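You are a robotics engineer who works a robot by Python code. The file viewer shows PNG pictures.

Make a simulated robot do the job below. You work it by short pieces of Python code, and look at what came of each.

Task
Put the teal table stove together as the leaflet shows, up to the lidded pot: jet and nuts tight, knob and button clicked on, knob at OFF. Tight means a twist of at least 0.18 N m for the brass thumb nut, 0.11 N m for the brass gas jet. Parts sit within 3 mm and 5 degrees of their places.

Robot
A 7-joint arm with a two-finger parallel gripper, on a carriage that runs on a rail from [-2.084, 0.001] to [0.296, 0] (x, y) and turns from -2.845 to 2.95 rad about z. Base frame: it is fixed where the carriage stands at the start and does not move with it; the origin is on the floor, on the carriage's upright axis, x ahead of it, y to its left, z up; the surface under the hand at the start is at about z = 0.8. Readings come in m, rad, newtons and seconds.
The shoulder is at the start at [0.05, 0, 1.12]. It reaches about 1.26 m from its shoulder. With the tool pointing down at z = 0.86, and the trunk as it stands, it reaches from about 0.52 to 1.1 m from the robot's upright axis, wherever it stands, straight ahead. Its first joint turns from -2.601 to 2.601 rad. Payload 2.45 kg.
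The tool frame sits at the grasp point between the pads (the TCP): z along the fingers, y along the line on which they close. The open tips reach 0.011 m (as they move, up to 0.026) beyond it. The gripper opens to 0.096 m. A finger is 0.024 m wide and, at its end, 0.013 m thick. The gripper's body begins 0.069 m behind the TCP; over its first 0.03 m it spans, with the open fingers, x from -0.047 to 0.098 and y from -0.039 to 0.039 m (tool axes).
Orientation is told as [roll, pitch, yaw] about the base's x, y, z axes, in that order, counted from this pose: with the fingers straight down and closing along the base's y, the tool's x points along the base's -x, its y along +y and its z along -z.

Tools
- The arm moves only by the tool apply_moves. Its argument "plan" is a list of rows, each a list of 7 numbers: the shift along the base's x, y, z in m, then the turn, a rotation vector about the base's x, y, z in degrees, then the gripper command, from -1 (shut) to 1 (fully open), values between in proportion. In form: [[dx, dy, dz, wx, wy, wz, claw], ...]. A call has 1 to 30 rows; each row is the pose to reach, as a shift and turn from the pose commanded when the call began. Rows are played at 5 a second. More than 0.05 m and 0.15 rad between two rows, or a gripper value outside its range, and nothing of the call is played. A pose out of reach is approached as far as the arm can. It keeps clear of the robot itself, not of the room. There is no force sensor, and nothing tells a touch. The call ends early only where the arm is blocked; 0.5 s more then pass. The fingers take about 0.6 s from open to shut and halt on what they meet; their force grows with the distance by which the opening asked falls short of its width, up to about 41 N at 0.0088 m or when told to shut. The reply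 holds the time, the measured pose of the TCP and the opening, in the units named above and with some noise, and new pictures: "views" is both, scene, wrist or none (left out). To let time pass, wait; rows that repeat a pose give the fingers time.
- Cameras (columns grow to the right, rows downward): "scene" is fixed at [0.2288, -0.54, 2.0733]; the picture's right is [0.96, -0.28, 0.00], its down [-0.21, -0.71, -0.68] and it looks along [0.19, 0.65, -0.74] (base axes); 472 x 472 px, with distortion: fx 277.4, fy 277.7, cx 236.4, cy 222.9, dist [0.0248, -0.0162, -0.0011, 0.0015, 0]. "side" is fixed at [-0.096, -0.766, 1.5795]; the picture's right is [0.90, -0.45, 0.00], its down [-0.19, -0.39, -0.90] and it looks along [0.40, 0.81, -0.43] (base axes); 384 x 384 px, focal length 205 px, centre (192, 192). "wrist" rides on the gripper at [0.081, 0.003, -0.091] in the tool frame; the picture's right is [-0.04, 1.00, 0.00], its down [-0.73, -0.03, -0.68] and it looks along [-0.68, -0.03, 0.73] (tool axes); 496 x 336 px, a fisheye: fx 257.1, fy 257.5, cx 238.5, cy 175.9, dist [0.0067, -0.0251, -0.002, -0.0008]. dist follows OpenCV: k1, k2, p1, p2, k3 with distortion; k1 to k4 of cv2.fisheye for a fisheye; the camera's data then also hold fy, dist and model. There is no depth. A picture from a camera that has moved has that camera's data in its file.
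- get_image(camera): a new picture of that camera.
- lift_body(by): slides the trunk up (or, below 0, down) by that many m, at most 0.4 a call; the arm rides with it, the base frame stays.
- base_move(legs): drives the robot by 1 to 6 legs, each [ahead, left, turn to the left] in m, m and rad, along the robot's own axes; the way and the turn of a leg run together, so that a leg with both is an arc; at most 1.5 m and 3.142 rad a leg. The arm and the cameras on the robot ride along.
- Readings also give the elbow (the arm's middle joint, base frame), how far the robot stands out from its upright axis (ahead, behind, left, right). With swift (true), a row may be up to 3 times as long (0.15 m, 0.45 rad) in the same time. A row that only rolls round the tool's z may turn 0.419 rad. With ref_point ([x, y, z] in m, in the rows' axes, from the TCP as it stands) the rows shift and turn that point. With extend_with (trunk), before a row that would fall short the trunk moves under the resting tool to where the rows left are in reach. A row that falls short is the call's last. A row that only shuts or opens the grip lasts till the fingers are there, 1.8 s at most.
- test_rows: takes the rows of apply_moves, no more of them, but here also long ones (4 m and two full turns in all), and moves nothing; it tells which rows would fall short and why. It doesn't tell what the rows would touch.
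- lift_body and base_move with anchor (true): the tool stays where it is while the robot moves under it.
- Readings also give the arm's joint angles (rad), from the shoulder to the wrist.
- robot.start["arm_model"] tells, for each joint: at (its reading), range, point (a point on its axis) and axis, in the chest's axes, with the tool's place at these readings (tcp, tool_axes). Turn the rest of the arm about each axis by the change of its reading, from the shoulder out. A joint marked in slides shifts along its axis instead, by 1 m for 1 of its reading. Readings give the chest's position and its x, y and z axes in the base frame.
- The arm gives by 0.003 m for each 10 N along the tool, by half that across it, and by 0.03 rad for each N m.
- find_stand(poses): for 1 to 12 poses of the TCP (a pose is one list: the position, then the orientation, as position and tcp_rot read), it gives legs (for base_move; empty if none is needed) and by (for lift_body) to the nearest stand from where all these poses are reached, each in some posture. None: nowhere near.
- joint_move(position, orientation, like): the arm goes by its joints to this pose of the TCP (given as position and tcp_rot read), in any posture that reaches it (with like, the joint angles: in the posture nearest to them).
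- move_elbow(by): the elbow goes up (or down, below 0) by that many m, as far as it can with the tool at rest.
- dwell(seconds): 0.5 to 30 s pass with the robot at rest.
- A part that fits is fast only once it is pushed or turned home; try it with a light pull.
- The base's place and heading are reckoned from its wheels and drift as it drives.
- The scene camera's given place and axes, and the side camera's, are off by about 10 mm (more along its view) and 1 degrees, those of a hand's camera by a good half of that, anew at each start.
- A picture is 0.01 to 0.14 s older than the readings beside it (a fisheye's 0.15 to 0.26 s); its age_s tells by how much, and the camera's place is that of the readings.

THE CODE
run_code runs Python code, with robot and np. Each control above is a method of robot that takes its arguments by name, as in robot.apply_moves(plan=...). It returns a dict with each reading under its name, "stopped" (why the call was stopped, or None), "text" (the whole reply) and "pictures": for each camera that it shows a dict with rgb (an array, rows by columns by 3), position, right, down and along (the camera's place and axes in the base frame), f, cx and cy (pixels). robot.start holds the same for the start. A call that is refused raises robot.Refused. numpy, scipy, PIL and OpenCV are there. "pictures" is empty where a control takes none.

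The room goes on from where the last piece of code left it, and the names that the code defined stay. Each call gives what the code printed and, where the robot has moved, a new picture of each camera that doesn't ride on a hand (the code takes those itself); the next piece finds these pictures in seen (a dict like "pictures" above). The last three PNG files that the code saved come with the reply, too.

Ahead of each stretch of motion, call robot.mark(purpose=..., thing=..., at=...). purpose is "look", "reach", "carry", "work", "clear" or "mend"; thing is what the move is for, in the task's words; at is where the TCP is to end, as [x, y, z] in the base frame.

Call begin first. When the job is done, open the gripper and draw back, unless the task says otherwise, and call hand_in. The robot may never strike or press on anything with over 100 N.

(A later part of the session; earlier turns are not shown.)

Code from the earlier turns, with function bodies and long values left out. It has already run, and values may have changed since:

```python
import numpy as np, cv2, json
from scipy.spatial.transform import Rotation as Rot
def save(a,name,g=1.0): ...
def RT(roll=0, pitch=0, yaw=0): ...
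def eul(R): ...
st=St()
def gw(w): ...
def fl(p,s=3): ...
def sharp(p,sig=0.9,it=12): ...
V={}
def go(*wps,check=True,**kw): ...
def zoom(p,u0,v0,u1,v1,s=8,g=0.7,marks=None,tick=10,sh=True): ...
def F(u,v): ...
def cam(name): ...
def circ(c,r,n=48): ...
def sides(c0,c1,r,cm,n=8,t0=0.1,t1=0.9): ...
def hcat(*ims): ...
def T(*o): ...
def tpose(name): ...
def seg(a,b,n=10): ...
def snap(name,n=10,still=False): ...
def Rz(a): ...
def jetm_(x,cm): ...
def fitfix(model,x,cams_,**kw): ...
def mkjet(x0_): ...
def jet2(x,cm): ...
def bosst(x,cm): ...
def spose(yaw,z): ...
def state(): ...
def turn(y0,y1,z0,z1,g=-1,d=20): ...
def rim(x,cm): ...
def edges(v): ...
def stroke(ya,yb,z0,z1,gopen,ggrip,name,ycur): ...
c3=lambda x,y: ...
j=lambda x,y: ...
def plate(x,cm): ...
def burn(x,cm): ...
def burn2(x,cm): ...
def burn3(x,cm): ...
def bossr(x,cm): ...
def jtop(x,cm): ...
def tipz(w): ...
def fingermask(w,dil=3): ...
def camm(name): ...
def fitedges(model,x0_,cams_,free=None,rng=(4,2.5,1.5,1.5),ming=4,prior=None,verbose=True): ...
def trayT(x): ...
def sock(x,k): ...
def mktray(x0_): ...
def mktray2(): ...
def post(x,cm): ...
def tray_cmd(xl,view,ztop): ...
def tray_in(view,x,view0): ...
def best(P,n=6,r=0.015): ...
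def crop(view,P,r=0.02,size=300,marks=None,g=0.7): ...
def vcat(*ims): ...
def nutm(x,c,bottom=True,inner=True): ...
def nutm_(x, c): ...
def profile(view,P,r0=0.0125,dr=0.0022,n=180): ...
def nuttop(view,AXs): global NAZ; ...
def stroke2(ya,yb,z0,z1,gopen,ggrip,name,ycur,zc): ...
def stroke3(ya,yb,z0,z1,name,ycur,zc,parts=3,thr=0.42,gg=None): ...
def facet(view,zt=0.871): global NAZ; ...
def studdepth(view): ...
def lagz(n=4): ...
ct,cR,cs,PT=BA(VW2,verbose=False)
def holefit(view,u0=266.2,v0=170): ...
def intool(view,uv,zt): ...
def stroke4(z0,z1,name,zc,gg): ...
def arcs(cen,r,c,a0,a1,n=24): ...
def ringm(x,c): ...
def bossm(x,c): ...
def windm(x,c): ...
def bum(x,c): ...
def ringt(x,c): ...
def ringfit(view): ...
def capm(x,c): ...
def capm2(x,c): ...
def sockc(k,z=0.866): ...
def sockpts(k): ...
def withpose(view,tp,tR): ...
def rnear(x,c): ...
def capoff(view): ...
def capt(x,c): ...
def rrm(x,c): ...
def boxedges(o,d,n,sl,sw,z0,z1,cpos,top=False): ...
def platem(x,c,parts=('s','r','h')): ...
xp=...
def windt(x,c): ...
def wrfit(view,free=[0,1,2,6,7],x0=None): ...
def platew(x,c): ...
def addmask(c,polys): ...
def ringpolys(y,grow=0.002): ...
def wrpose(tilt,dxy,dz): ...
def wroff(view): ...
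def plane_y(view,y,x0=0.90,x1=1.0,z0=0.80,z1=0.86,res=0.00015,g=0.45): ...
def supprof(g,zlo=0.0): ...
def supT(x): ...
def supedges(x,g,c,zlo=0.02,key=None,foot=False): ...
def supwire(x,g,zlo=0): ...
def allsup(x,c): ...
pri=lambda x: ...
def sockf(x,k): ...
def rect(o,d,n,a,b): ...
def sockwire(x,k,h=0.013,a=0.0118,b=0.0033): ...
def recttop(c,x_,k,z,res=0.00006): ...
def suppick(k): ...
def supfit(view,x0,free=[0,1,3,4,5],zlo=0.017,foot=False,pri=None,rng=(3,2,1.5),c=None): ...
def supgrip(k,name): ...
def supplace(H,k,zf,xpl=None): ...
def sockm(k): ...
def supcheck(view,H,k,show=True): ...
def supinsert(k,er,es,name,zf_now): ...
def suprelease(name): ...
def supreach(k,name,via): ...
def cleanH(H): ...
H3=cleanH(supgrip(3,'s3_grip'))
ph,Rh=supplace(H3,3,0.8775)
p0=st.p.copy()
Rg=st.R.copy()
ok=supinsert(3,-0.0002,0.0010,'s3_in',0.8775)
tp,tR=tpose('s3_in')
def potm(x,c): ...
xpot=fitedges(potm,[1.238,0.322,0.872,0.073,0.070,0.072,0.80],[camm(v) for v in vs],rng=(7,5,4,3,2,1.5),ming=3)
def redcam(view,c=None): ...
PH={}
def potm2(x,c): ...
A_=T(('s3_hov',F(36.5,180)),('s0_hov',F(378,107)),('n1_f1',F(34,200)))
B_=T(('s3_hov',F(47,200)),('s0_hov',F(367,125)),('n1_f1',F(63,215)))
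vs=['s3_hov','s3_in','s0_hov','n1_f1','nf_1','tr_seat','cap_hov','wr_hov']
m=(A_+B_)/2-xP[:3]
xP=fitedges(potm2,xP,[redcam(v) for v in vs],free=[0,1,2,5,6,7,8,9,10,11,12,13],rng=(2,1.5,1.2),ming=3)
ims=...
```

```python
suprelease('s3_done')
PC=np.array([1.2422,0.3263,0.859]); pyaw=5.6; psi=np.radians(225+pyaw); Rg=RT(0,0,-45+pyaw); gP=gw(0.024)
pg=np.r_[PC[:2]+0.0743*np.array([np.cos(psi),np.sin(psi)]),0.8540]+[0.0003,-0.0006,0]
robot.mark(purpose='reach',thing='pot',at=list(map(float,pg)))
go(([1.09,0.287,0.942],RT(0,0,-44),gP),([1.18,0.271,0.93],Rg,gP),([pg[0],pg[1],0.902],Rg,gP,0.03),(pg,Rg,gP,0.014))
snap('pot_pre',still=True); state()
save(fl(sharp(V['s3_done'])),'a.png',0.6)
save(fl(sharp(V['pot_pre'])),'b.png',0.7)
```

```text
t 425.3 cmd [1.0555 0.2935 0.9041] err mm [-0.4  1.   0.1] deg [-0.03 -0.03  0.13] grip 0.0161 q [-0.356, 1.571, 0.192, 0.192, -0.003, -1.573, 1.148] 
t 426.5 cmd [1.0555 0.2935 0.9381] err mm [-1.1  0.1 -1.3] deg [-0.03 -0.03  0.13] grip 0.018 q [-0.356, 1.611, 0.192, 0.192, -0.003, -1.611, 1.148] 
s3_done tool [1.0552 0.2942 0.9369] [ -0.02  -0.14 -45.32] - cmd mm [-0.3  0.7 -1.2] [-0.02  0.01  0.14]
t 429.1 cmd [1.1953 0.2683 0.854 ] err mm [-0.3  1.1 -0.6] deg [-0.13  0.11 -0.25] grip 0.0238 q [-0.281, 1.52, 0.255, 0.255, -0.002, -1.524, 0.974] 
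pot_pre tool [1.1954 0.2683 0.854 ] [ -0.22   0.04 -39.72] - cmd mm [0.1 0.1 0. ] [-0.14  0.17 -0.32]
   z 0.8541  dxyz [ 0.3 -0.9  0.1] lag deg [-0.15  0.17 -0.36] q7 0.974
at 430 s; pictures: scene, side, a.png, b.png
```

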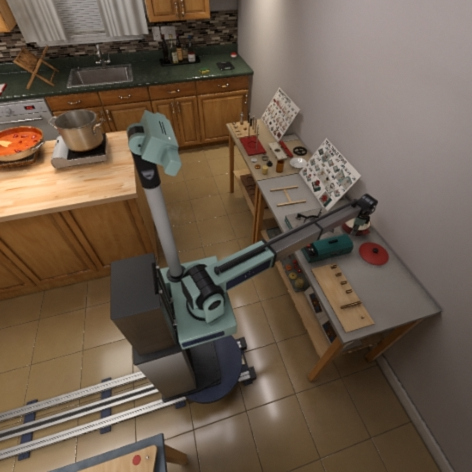

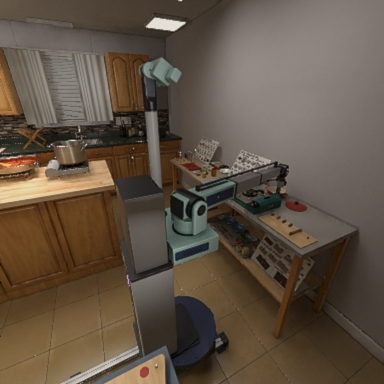

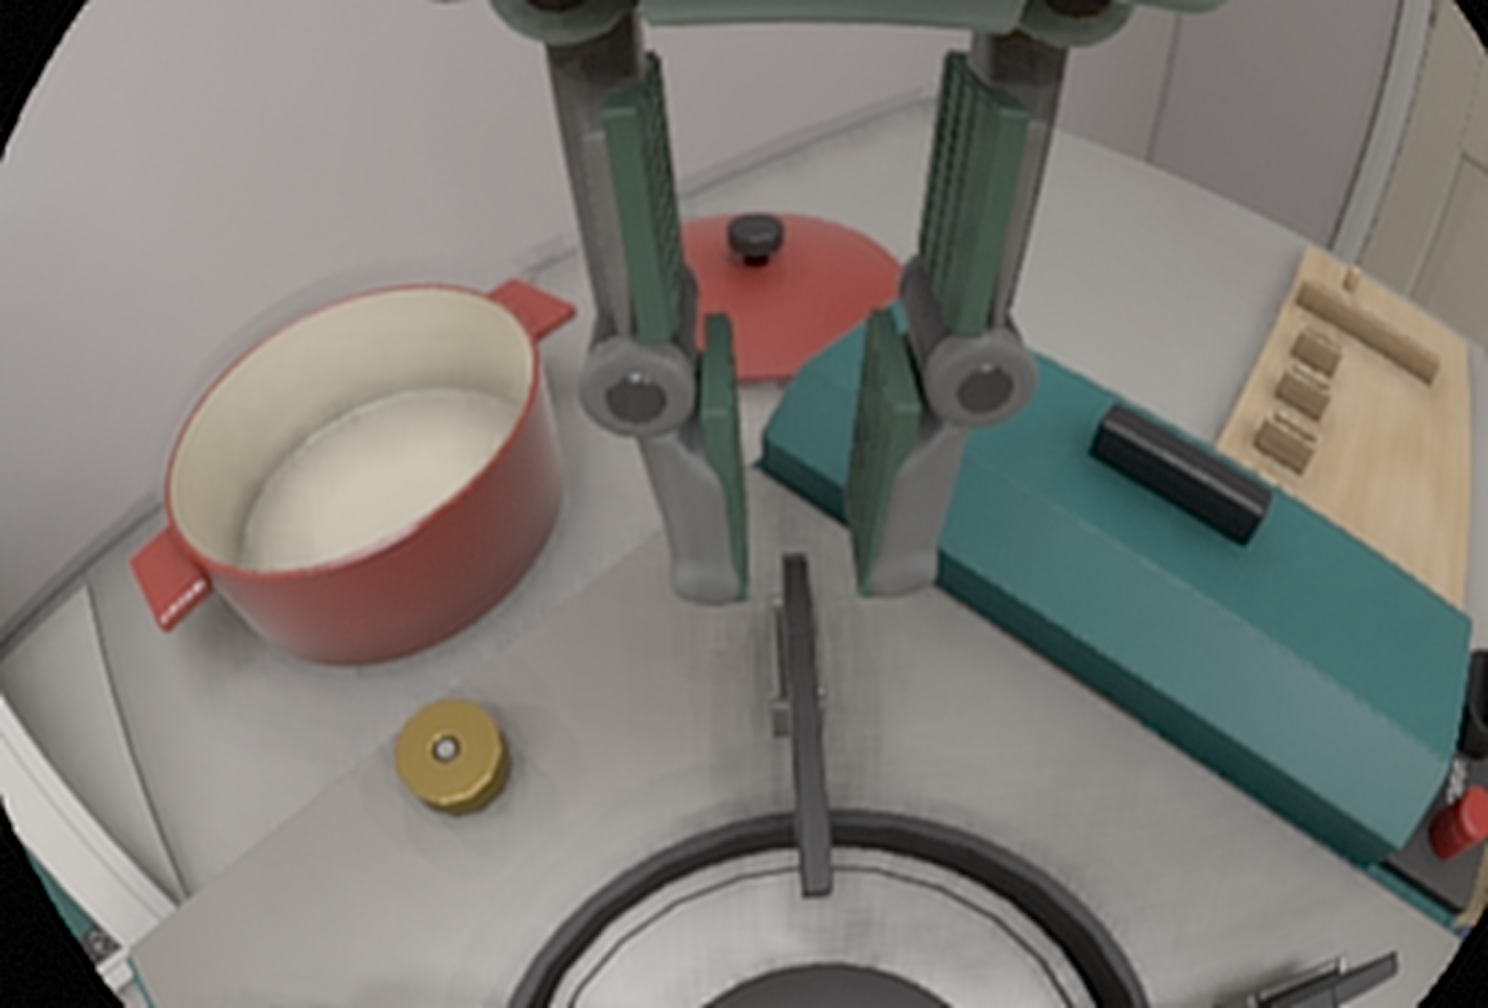

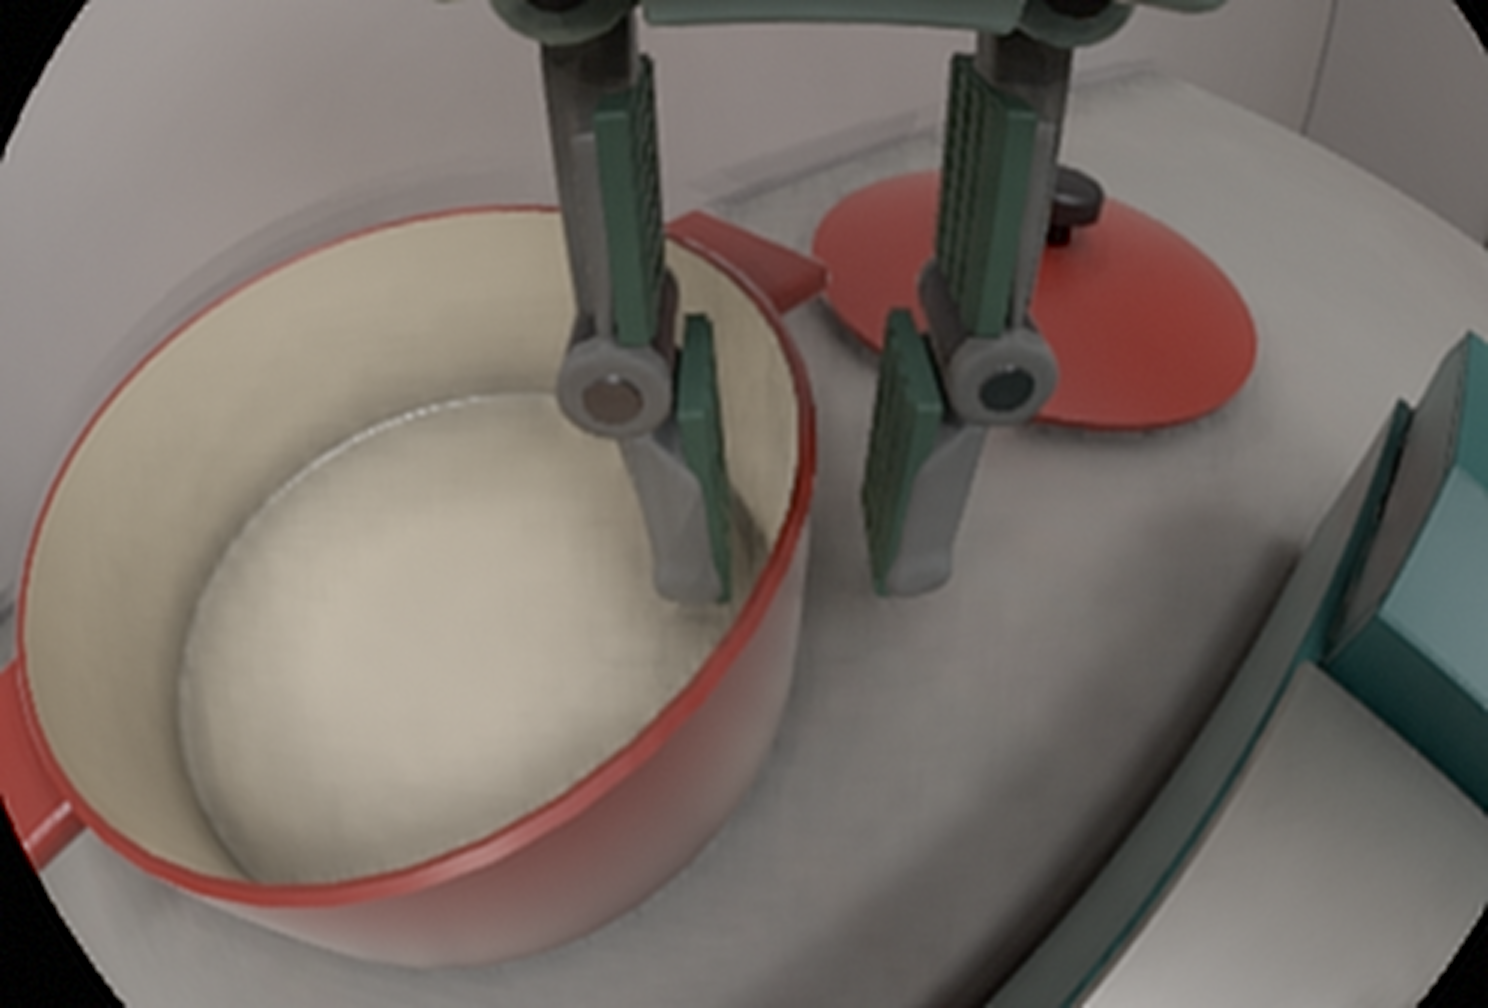

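```python
def potm3(x,c):
    cx,cy,zt,rx,ry,yaw,ro,ri,rb,H,hl,hw,hz,ht=x[:14]; o=np.array([cx,cy,zt]); R=Rot.from_rotvec([rx,ry,0]).as_matrix()
    L=[arcs(o,ri,c,-75,75,50),arcs(o,ri,c,100,260,60)]
    return [o+(l-o)@R.T for l in L]+potm2(x,c)[4:]
vs=['s3_hov','s0_hov','n1_f1','pot_pre','cap_hov']
xP2=xP.copy(); xP2[[2,7,10,11,13]]=[0.859,0.0744,0.099,0.02,0.005]
xP2=fitedges(potm3,xP2,[camm(v) for v in vs],free=[0,1,2,5,7,10,11,12],rng=(3,2,1.5,1.2),ming=3); print(np.degrees(xP2[5]))
def potfit(view,x0,free=[0,1,2,3,4,5],rng=(4,3,2,1.5)):
    y=fitedges(potm3,x0,[camm(view)],free=free,rng=rng,ming=3,verbose=False); R=Rot.from_rotvec([y[3],y[4],0]).as_matrix(); b=y[:3]+R@[0,0,-0.06]
    print(view,'rim',y[:3],'bottom',b,'tilt,yaw deg',np.round(np.degrees(y[3:6]),2)); return y,b
def potmove(y,va,vb):
    tp0,tR0=tpose(va); tp,tR=tpose(vb); M=tR@tR0.T; z=y.copy(); z[:3]=tp+M@(y[:3]-tp0)
    Rp=M@Rot.from_rotvec([y[3],y[4],0]).as_matrix()@Rz(np.degrees(y[5])); ax=np.cross([0,0,1],Rp[:,2]); z[3:5]=ax[:2]; Q=Rot.from_rotvec(ax).as_matrix().T@Rp; z[5]=np.arctan2(Q[1,0],Q[0,0]); return z
y0,_=potfit('pot_pre',xP2)
go((None,None,-1)); snap('pot_grip'); y1,_=potfit('pot_grip',y0)
robot.mark(purpose='carry',thing='pot',at=[0.934,0.311,0.956])
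go((st.p+[0,0,0.012],None,-1,0.006),(st.p+[-0.002,0,0.05],None,-1,0.02)); snap('pot_lift',still=True); state()
y2,_=potfit('pot_lift',potmove(y1,'pot_grip','pot_lift'),rng=(8,6,4,3,2,1.5))
save(zoom(cam('pot_grip'),0,50,330,336,3,0.7,marks=potm3(y1,cam('pot_grip')),tick=50),'a.png')
save(zoom(cam('pot_lift'),0,50,330,336,3,0.7,marks=potm3(y2,cam('pot_lift')),tick=50),'b.png')
```

```text
fit [1.242  0.3266 0.8594 0.     0.     0.0982 0.0833 0.0744 0.0737 0.0549 0.1    0.0208 0.0088 0.005 ] med res px 0.25 n 575
5.625276511165211
pot_pre rim [1.2424 0.3265 0.8592] bottom [1.2433 0.3262 0.7992] tilt,yaw deg [-0.32 -0.89  6.09]
t 430.7 cmd [1.1953 0.2683 0.854 ] err mm [-0.8  1.5  0.6] deg [ 0.48 -0.32  0.44] grip 0.0053 q [-0.279, 1.52, 0.253, 0.253, 0.007, -1.511, 0.962] 
pot_grip tool [1.1941 0.2693 0.855 ] [  0.58   0.02 -39.04] - cmd mm [-1.2  1.   1. ] [ 0.47 -0.35  0.36]
pot_grip rim [1.2421 0.3251 0.86  ] bottom [1.2419 0.325  0.8   ] tilt,yaw deg [-0.06  0.21  6.02]
t 432.0 cmd [1.1933 0.2683 0.904 ] err mm [ 0.3  1.5 -0.3] deg [-0.48  0.32  0.27] grip 0.0053 q [-0.281, 1.571, 0.253, 0.253, -0.005, -1.58, 0.967] 
pot_lift tool [1.1933 0.2689 0.9044] [ -0.37   0.03 -39.15] - cmd mm [-0.   0.6  0.4] [-0.26  0.25  0.25]
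   z 0.9050  dxyz [-0.3  0.   1. ] lag deg [-0.28  0.24  0.23] q7 0.965
pot_lift rim [1.2425 0.3254 0.9042] bottom [1.2392 0.3226 0.8443] tilt,yaw deg [-2.73  3.11  5.93]
at 432 s; pictures: scene, side, a.png, b.png
```

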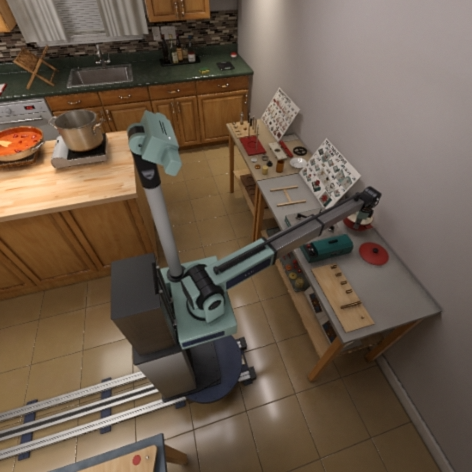

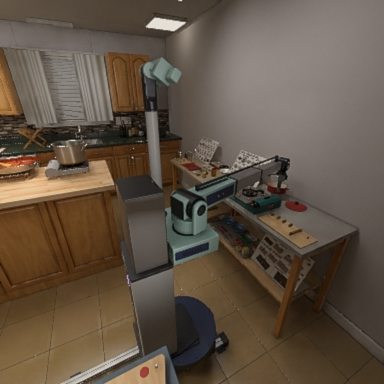

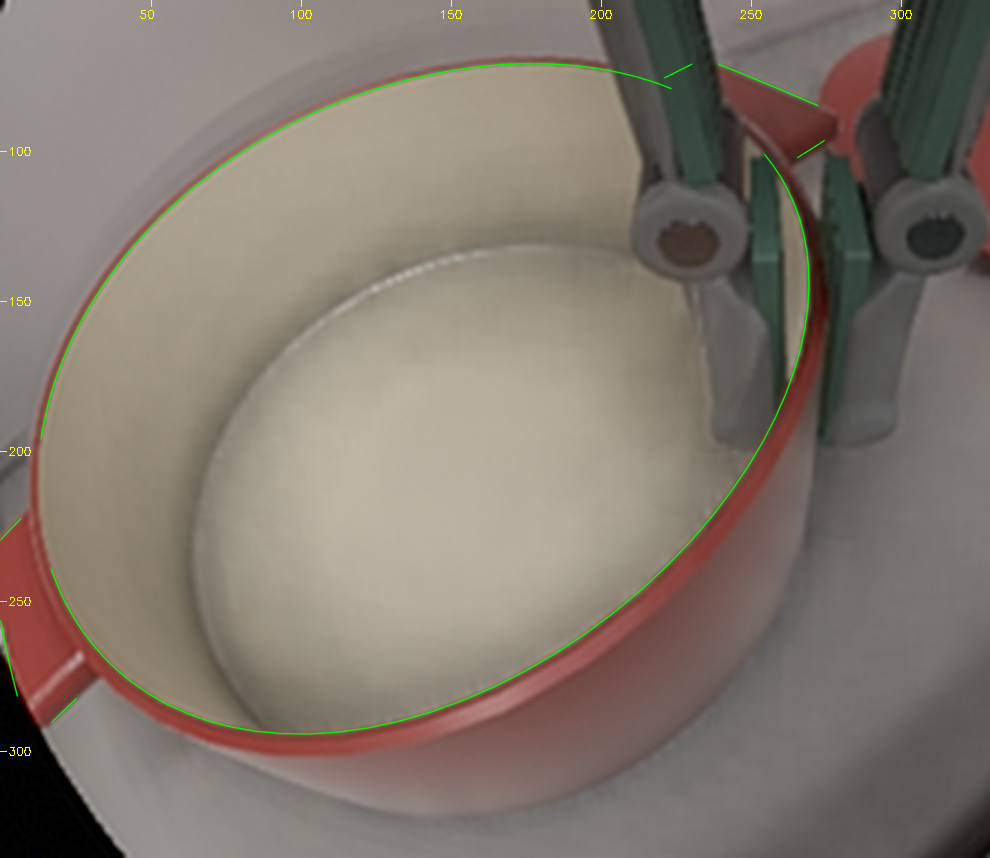

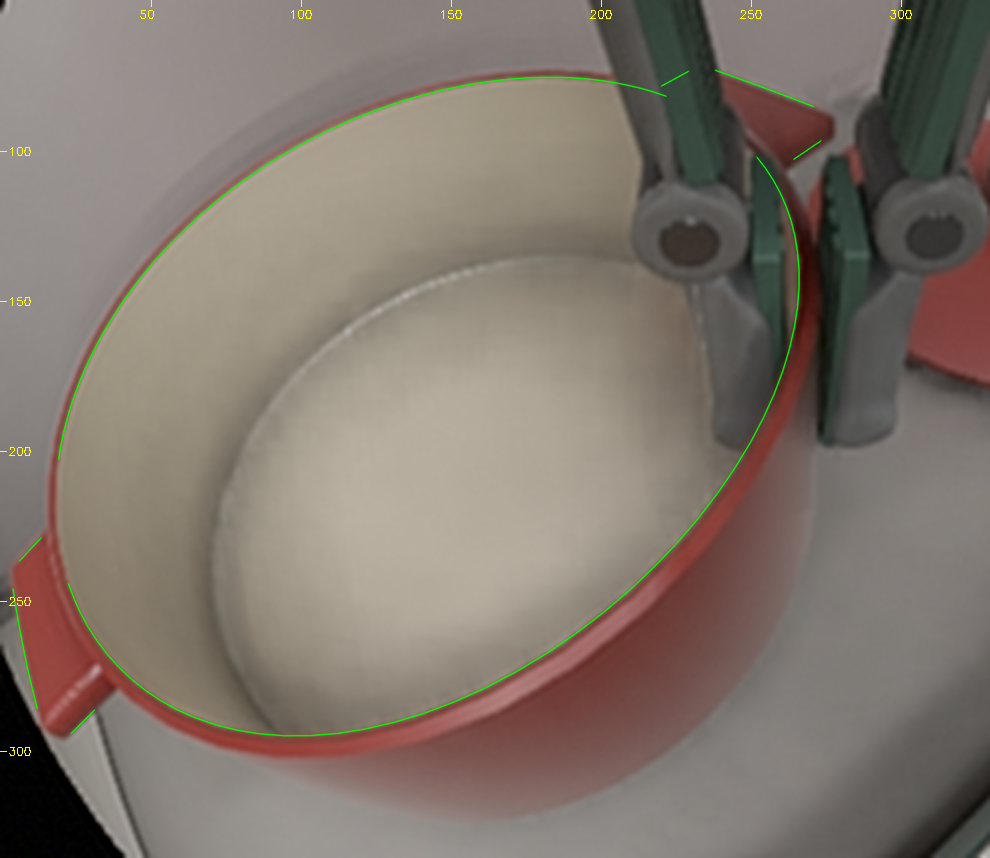

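```python
PTG=np.array([0.9862,0.3638]); PYAW=-0.3
def potcmd(y,view,zb,xy=None):
    xy=PTG if xy is None else xy
    Rp=Rot.from_rotvec([y[3],y[4],0]).as_matrix()@Rz(np.degrees(y[5])); b=y[:3]+Rp@[0,0,-0.0604]
    M=Rz(PYAW)@Rp.T; tp,tR=tpose(view); v=V[view]
    return v['cp']+(np.r_[xy,zb]+M@(tp-b)-tp),M@v['cR']
ph,Rh=potcmd(y2,'pot_lift',0.9085); print(ph,eul(Rh))
robot.mark(purpose='carry',thing='pot',at=[float(ph[0]),float(ph[1]),float(ph[2]-0.007)])
Rm=Rot.from_rotvec(Rot.from_matrix(Rh@st.R.T).as_rotvec()*0.6).as_matrix()@st.R
go(([1.178,0.271,0.95],Rm,-1,0.025),([1.13,0.279,0.978],Rh,-1,0.03),([ph[0]+0.03,ph[1]-0.005,0.98],Rh,-1,0.035),([ph[0]+0.004,ph[1],0.974],Rh,-1,0.015),(ph,Rh,-1,0.007))
snap('pot_hov',still=True); state()
y3,b3=potfit('pot_hov',potmove(y2,'pot_lift','pot_hov'))
c=cam('pot_hov')
marks=potm3(y3,c)+[(w,(255,80,80)) for k in range(4) for w in sockwire(xp,k,0.016)[:1]]+[(circ([0.8784,0.3642,0.871],0.0025,12),(255,0,255)),(circ([0.8784,0.2249,0.8775],0.003,12),(255,0,255)),(np.array([PT['lidknob']]),(255,0,255))]
save(zoom(c,0,0,496,336,3,0.7,marks=marks,tick=50),'a.png')
```

```text
[0.9314 0.3125 0.9634] [  4.0796  -0.6713 -45.6574]
t 435.6 cmd [0.9314 0.3125 0.9634] err mm [ 0.1  1.1 -0.5] deg [-0.22  0.28  0.05] grip 0.0053 q [-0.433, 1.653, 0.133, 0.133, 0.01, -1.587, 1.232] 
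pot_hov tool [0.9331 0.3127 0.9628] [  3.76  -0.67 -45.67] - cmd mm [ 1.8  0.2 -0.6] [-0.23  0.23 -0.02]
   z 0.9635  dxyz [1.8 0.  0.1] lag deg [-0.24  0.22 -0.07] q7 1.232
pot_hov rim [0.988  0.3631 0.968 ] bottom [0.9878 0.3632 0.908 ] tilt,yaw deg [ 0.14  0.17 -0.46]
at 436 s; pictures: scene, side, a.png
```

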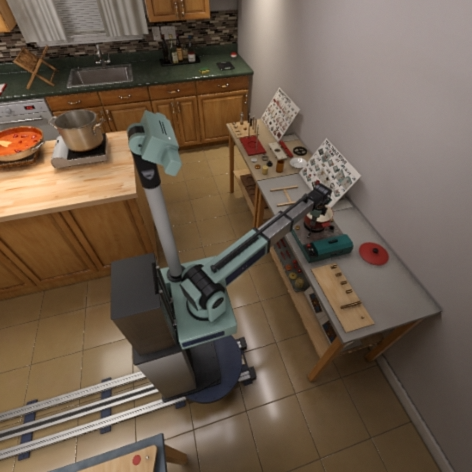

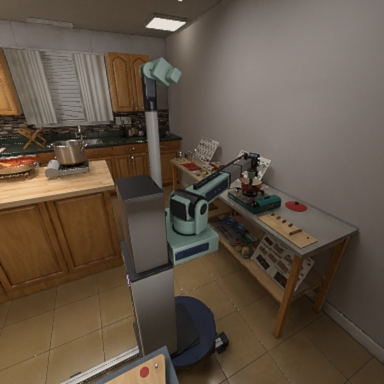

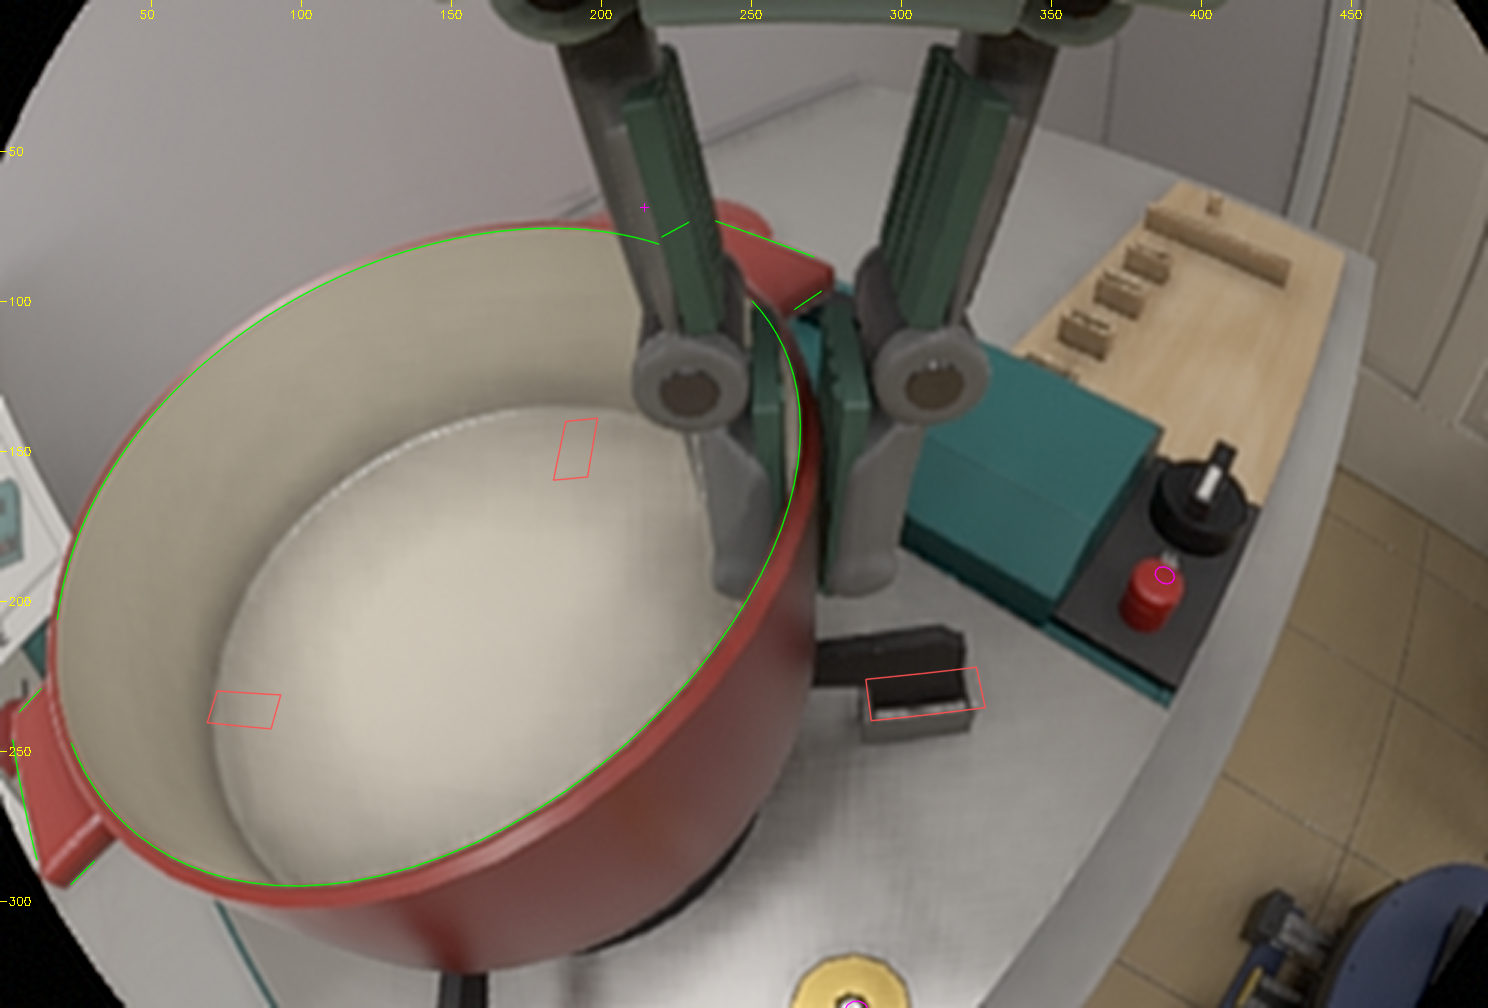

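```python
c=camm('pot_hov')
def lm_pot(x,c,k=2):
    o,d,n=sockf(x,k); up=np.array([0,0,x[7]]); sl,sw=x[5],x[6]; s=np.sign((c['position']-o)@n)
    A_=o+n*s*sw-d*sl; B_=o+n*s*sw+d*sl
    nut=np.array(x[:3])+Rz(np.degrees(x[3]-xp[3]))@(np.array([0.8784,0.3642,0.8708])-xp[:3])
    return [seg(A_+d*0.003,B_-d*0.003,14),seg(A_+up*.15,A_+up*.85,8),seg(B_+up*.15,B_+up*.85,8),nut+0.0129*np.c_[np.cos(np.radians(np.linspace(-115,25,24))),np.sin(np.radians(np.linspace(-115,25,24))),np.zeros(24)]]
yp=fitedges(lm_pot,xp,[c],free=[0,1],rng=(3,2,1.5),ming=3)
print('plate seen - expected mm',(yp[:2]-xp[:2])*1000,'pot offset needed mm',(PTG+yp[:2]-xp[:2]-b3[:2])*1000)
save(zoom(c,245,190,345,336,7,0.7,marks=lm_pot(yp,c)),'a.png')
```

```text
fit [ 0.9859  0.3637  0.8565 -0.0079  0.1001  0.0143  0.0059  0.016   0.0571  0.0539  0.0047  0.0319] med res px 0.58 n 48
plate seen - expected mm [0.2294 0.378 ] pot offset needed mm [-1.3999  0.9384]
at 436 s; pictures: a.png
```

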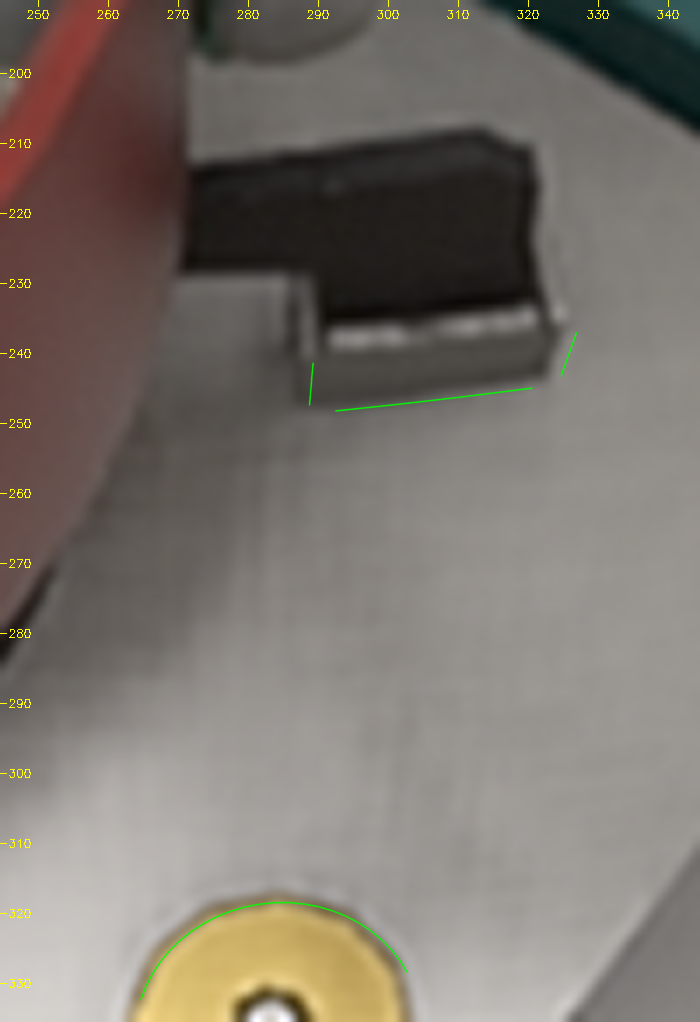

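```python
p1=st.p+[-0.0001,0.0012,0]
go((p1+[0,0,-0.003],None,-1,0.004),(p1+[0,0,-0.0082],None,-1,0.0018)); snap('pot_seat',still=True); state()
y4,b4=potfit('pot_seat',potmove(y3,'pot_hov','pot_seat'))
c=camm('pot_seat')
yp=fitedges(lm_pot,xp+np.r_[0.001,0.0008,np.zeros(10)],[c],free=[0,1],rng=(1.5,1.2),ming=2)
print('plate seen - expected mm',(yp[:2]-xp[:2])*1000,'pot offset needed mm',(PTG+yp[:2]-xp[:2]-b4[:2])*1000)
save(zoom(c,245,190,345,336,7,0.7,marks=lm_pot(yp,c)),'a.png')
save(fl(sharp(V['pot_seat'])),'b.png',0.7)
```

```text
t 437.2 cmd [0.9313 0.3137 0.9552] err mm [ 1.7 -1.1 -0.5] deg [ 0.02  0.04 -0.01] grip 0.0053 q [-0.435, 1.642, 0.131, 0.131, 0.012, -1.574, 1.234] 
pot_seat tool [0.9314 0.3133 0.9549] [  3.97  -0.62 -45.68] - cmd mm [ 0.2 -0.3 -0.3] [-0.03  0.12 -0.02]
   z 0.9552  dxyz [ 0.4 -1.3  0. ] lag deg [-0.04  0.07 -0.09] q7 1.234
pot_seat rim [0.9863 0.3637 0.9604] bottom [0.9862 0.364  0.9004] tilt,yaw deg [ 0.34  0.05 -0.45]
fit [ 0.986   0.3638  0.8565 -0.0079  0.1001  0.0143  0.0059  0.016   0.0571  0.0539  0.0047  0.0319] med res px 0.20 n 54
plate seen - expected mm [0.2779 0.5076] pot offset needed mm [0.2289 0.2917]
at 438 s; pictures: scene, side, a.png, b.png
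```

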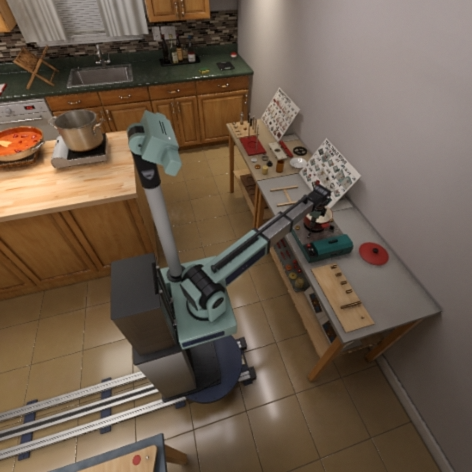

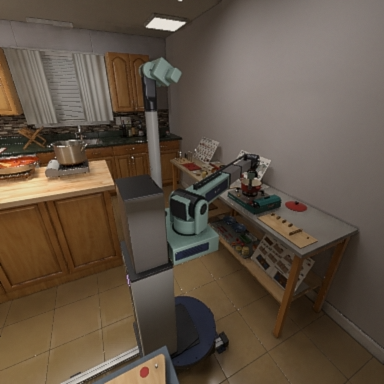

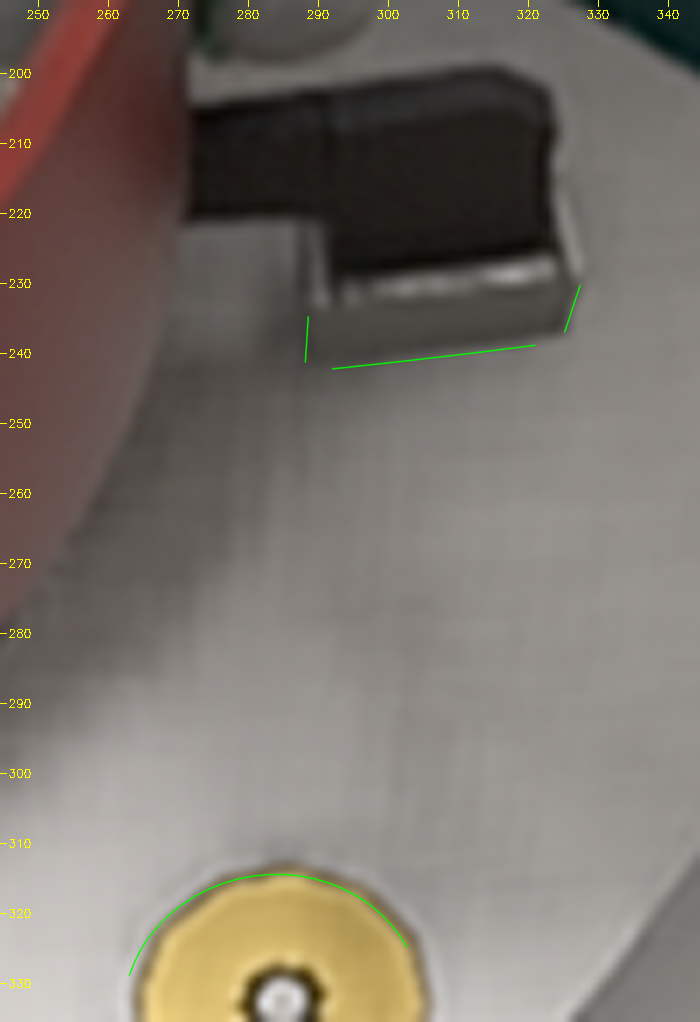

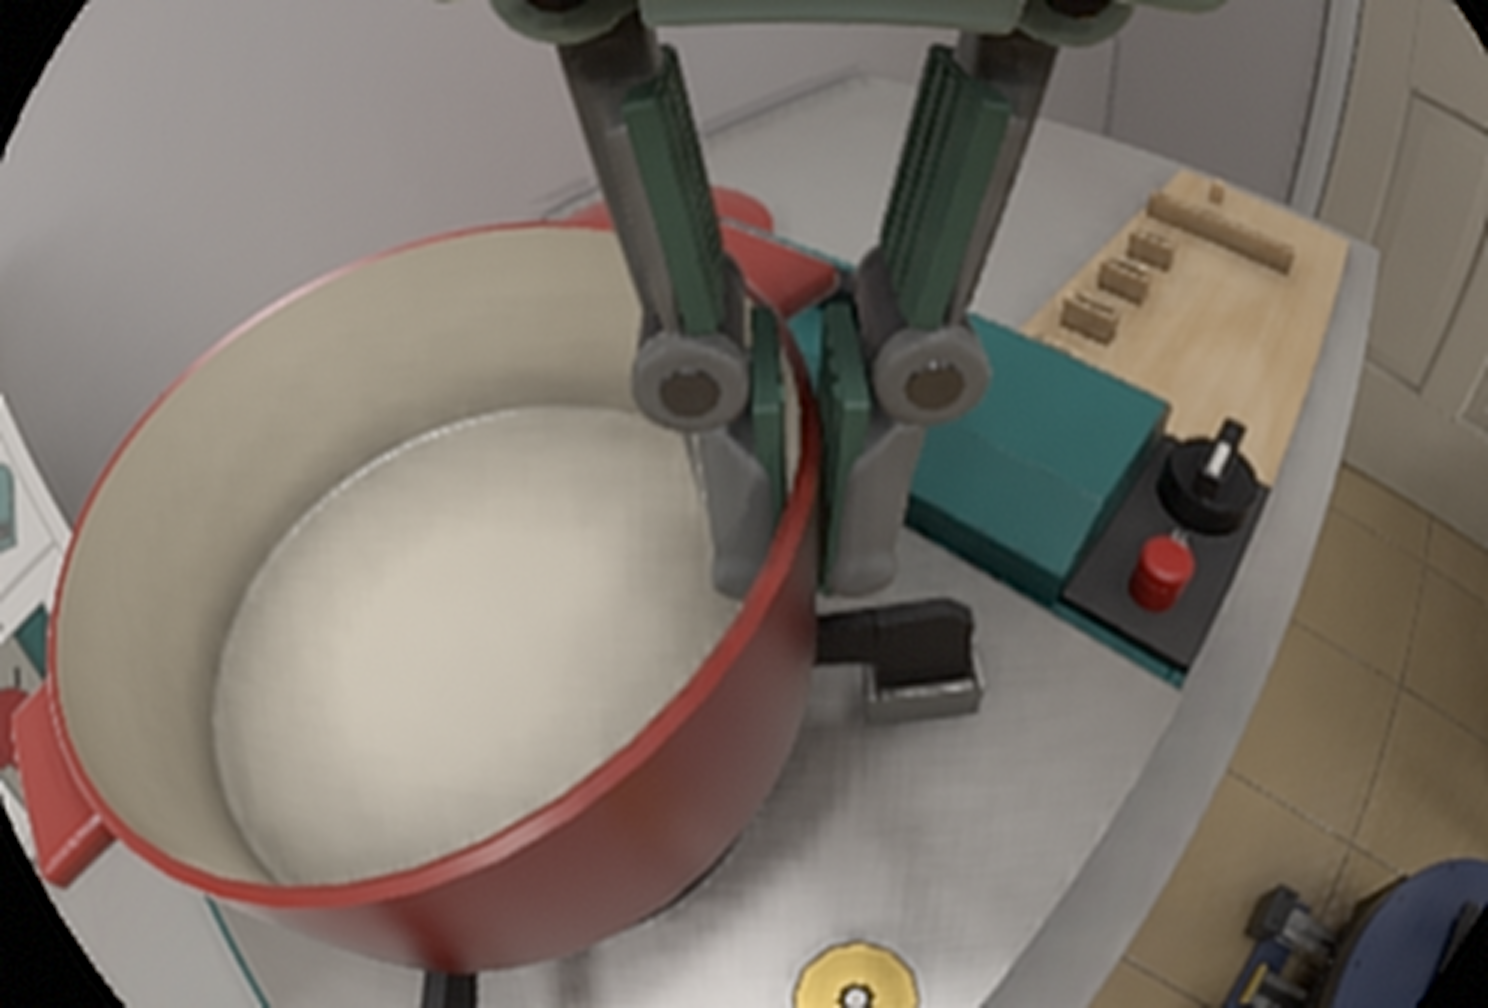

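```python
for o in best(np.array([1.236,0.115,0.815]),14): print(o)
ims=[crop(v,[1.236,0.115,0.815],r=0.095,size=700,g=0.6) for v in ['fr_pre','pot_pre','wr_pre','n2_pre']]
save(vcat(hcat(*ims[:2]),hcat(*ims[2:])),'a.png')
ims=[crop(v,[1.236,0.115,0.83],r=0.024,size=380,g=0.45) for v in ['fr_pre','wr_pre','s3_done','n2_pre']]
save(hcat(*ims),'b.png')
```

```text
(np.float64(0.256), 'fr_pre', False, 21, -173, [38, 116])
(np.float64(0.257), 'fr_grip', False, 21, -173, [38, 117])
(np.float64(0.266), 'pot_pre', False, 27, 115, [348, 82])
(np.float64(0.267), 'pot_grip', False, 27, 116, [350, 82])
(np.float64(0.294), 'pot_lift', False, 36, 116, [338, 121])
(np.float64(0.322), 'can_pre', False, 55, -137, [401, 61])
(np.float64(0.34), 'n1_t4', False, 27, 103, [13, 179])
(np.float64(0.342), 'n1_t2', False, 28, 103, [14, 180])
(np.float64(0.342), 'n1_t3', False, 27, 103, [14, 180])
(np.float64(0.343), 'n1_t1', False, 28, 103, [15, 180])
(np.float64(0.355), 'can_in', False, 17, 164, [317, 86])
(np.float64(0.358), 'wr_grip', False, 16, -131, [38, 88])
(np.float64(0.358), 'wr_pre', False, 16, -131, [37, 88])
(np.float64(0.366), 'sh_in', False, 22, 152, [364, 60])
at 438 s; pictures: a.png, b.png
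```

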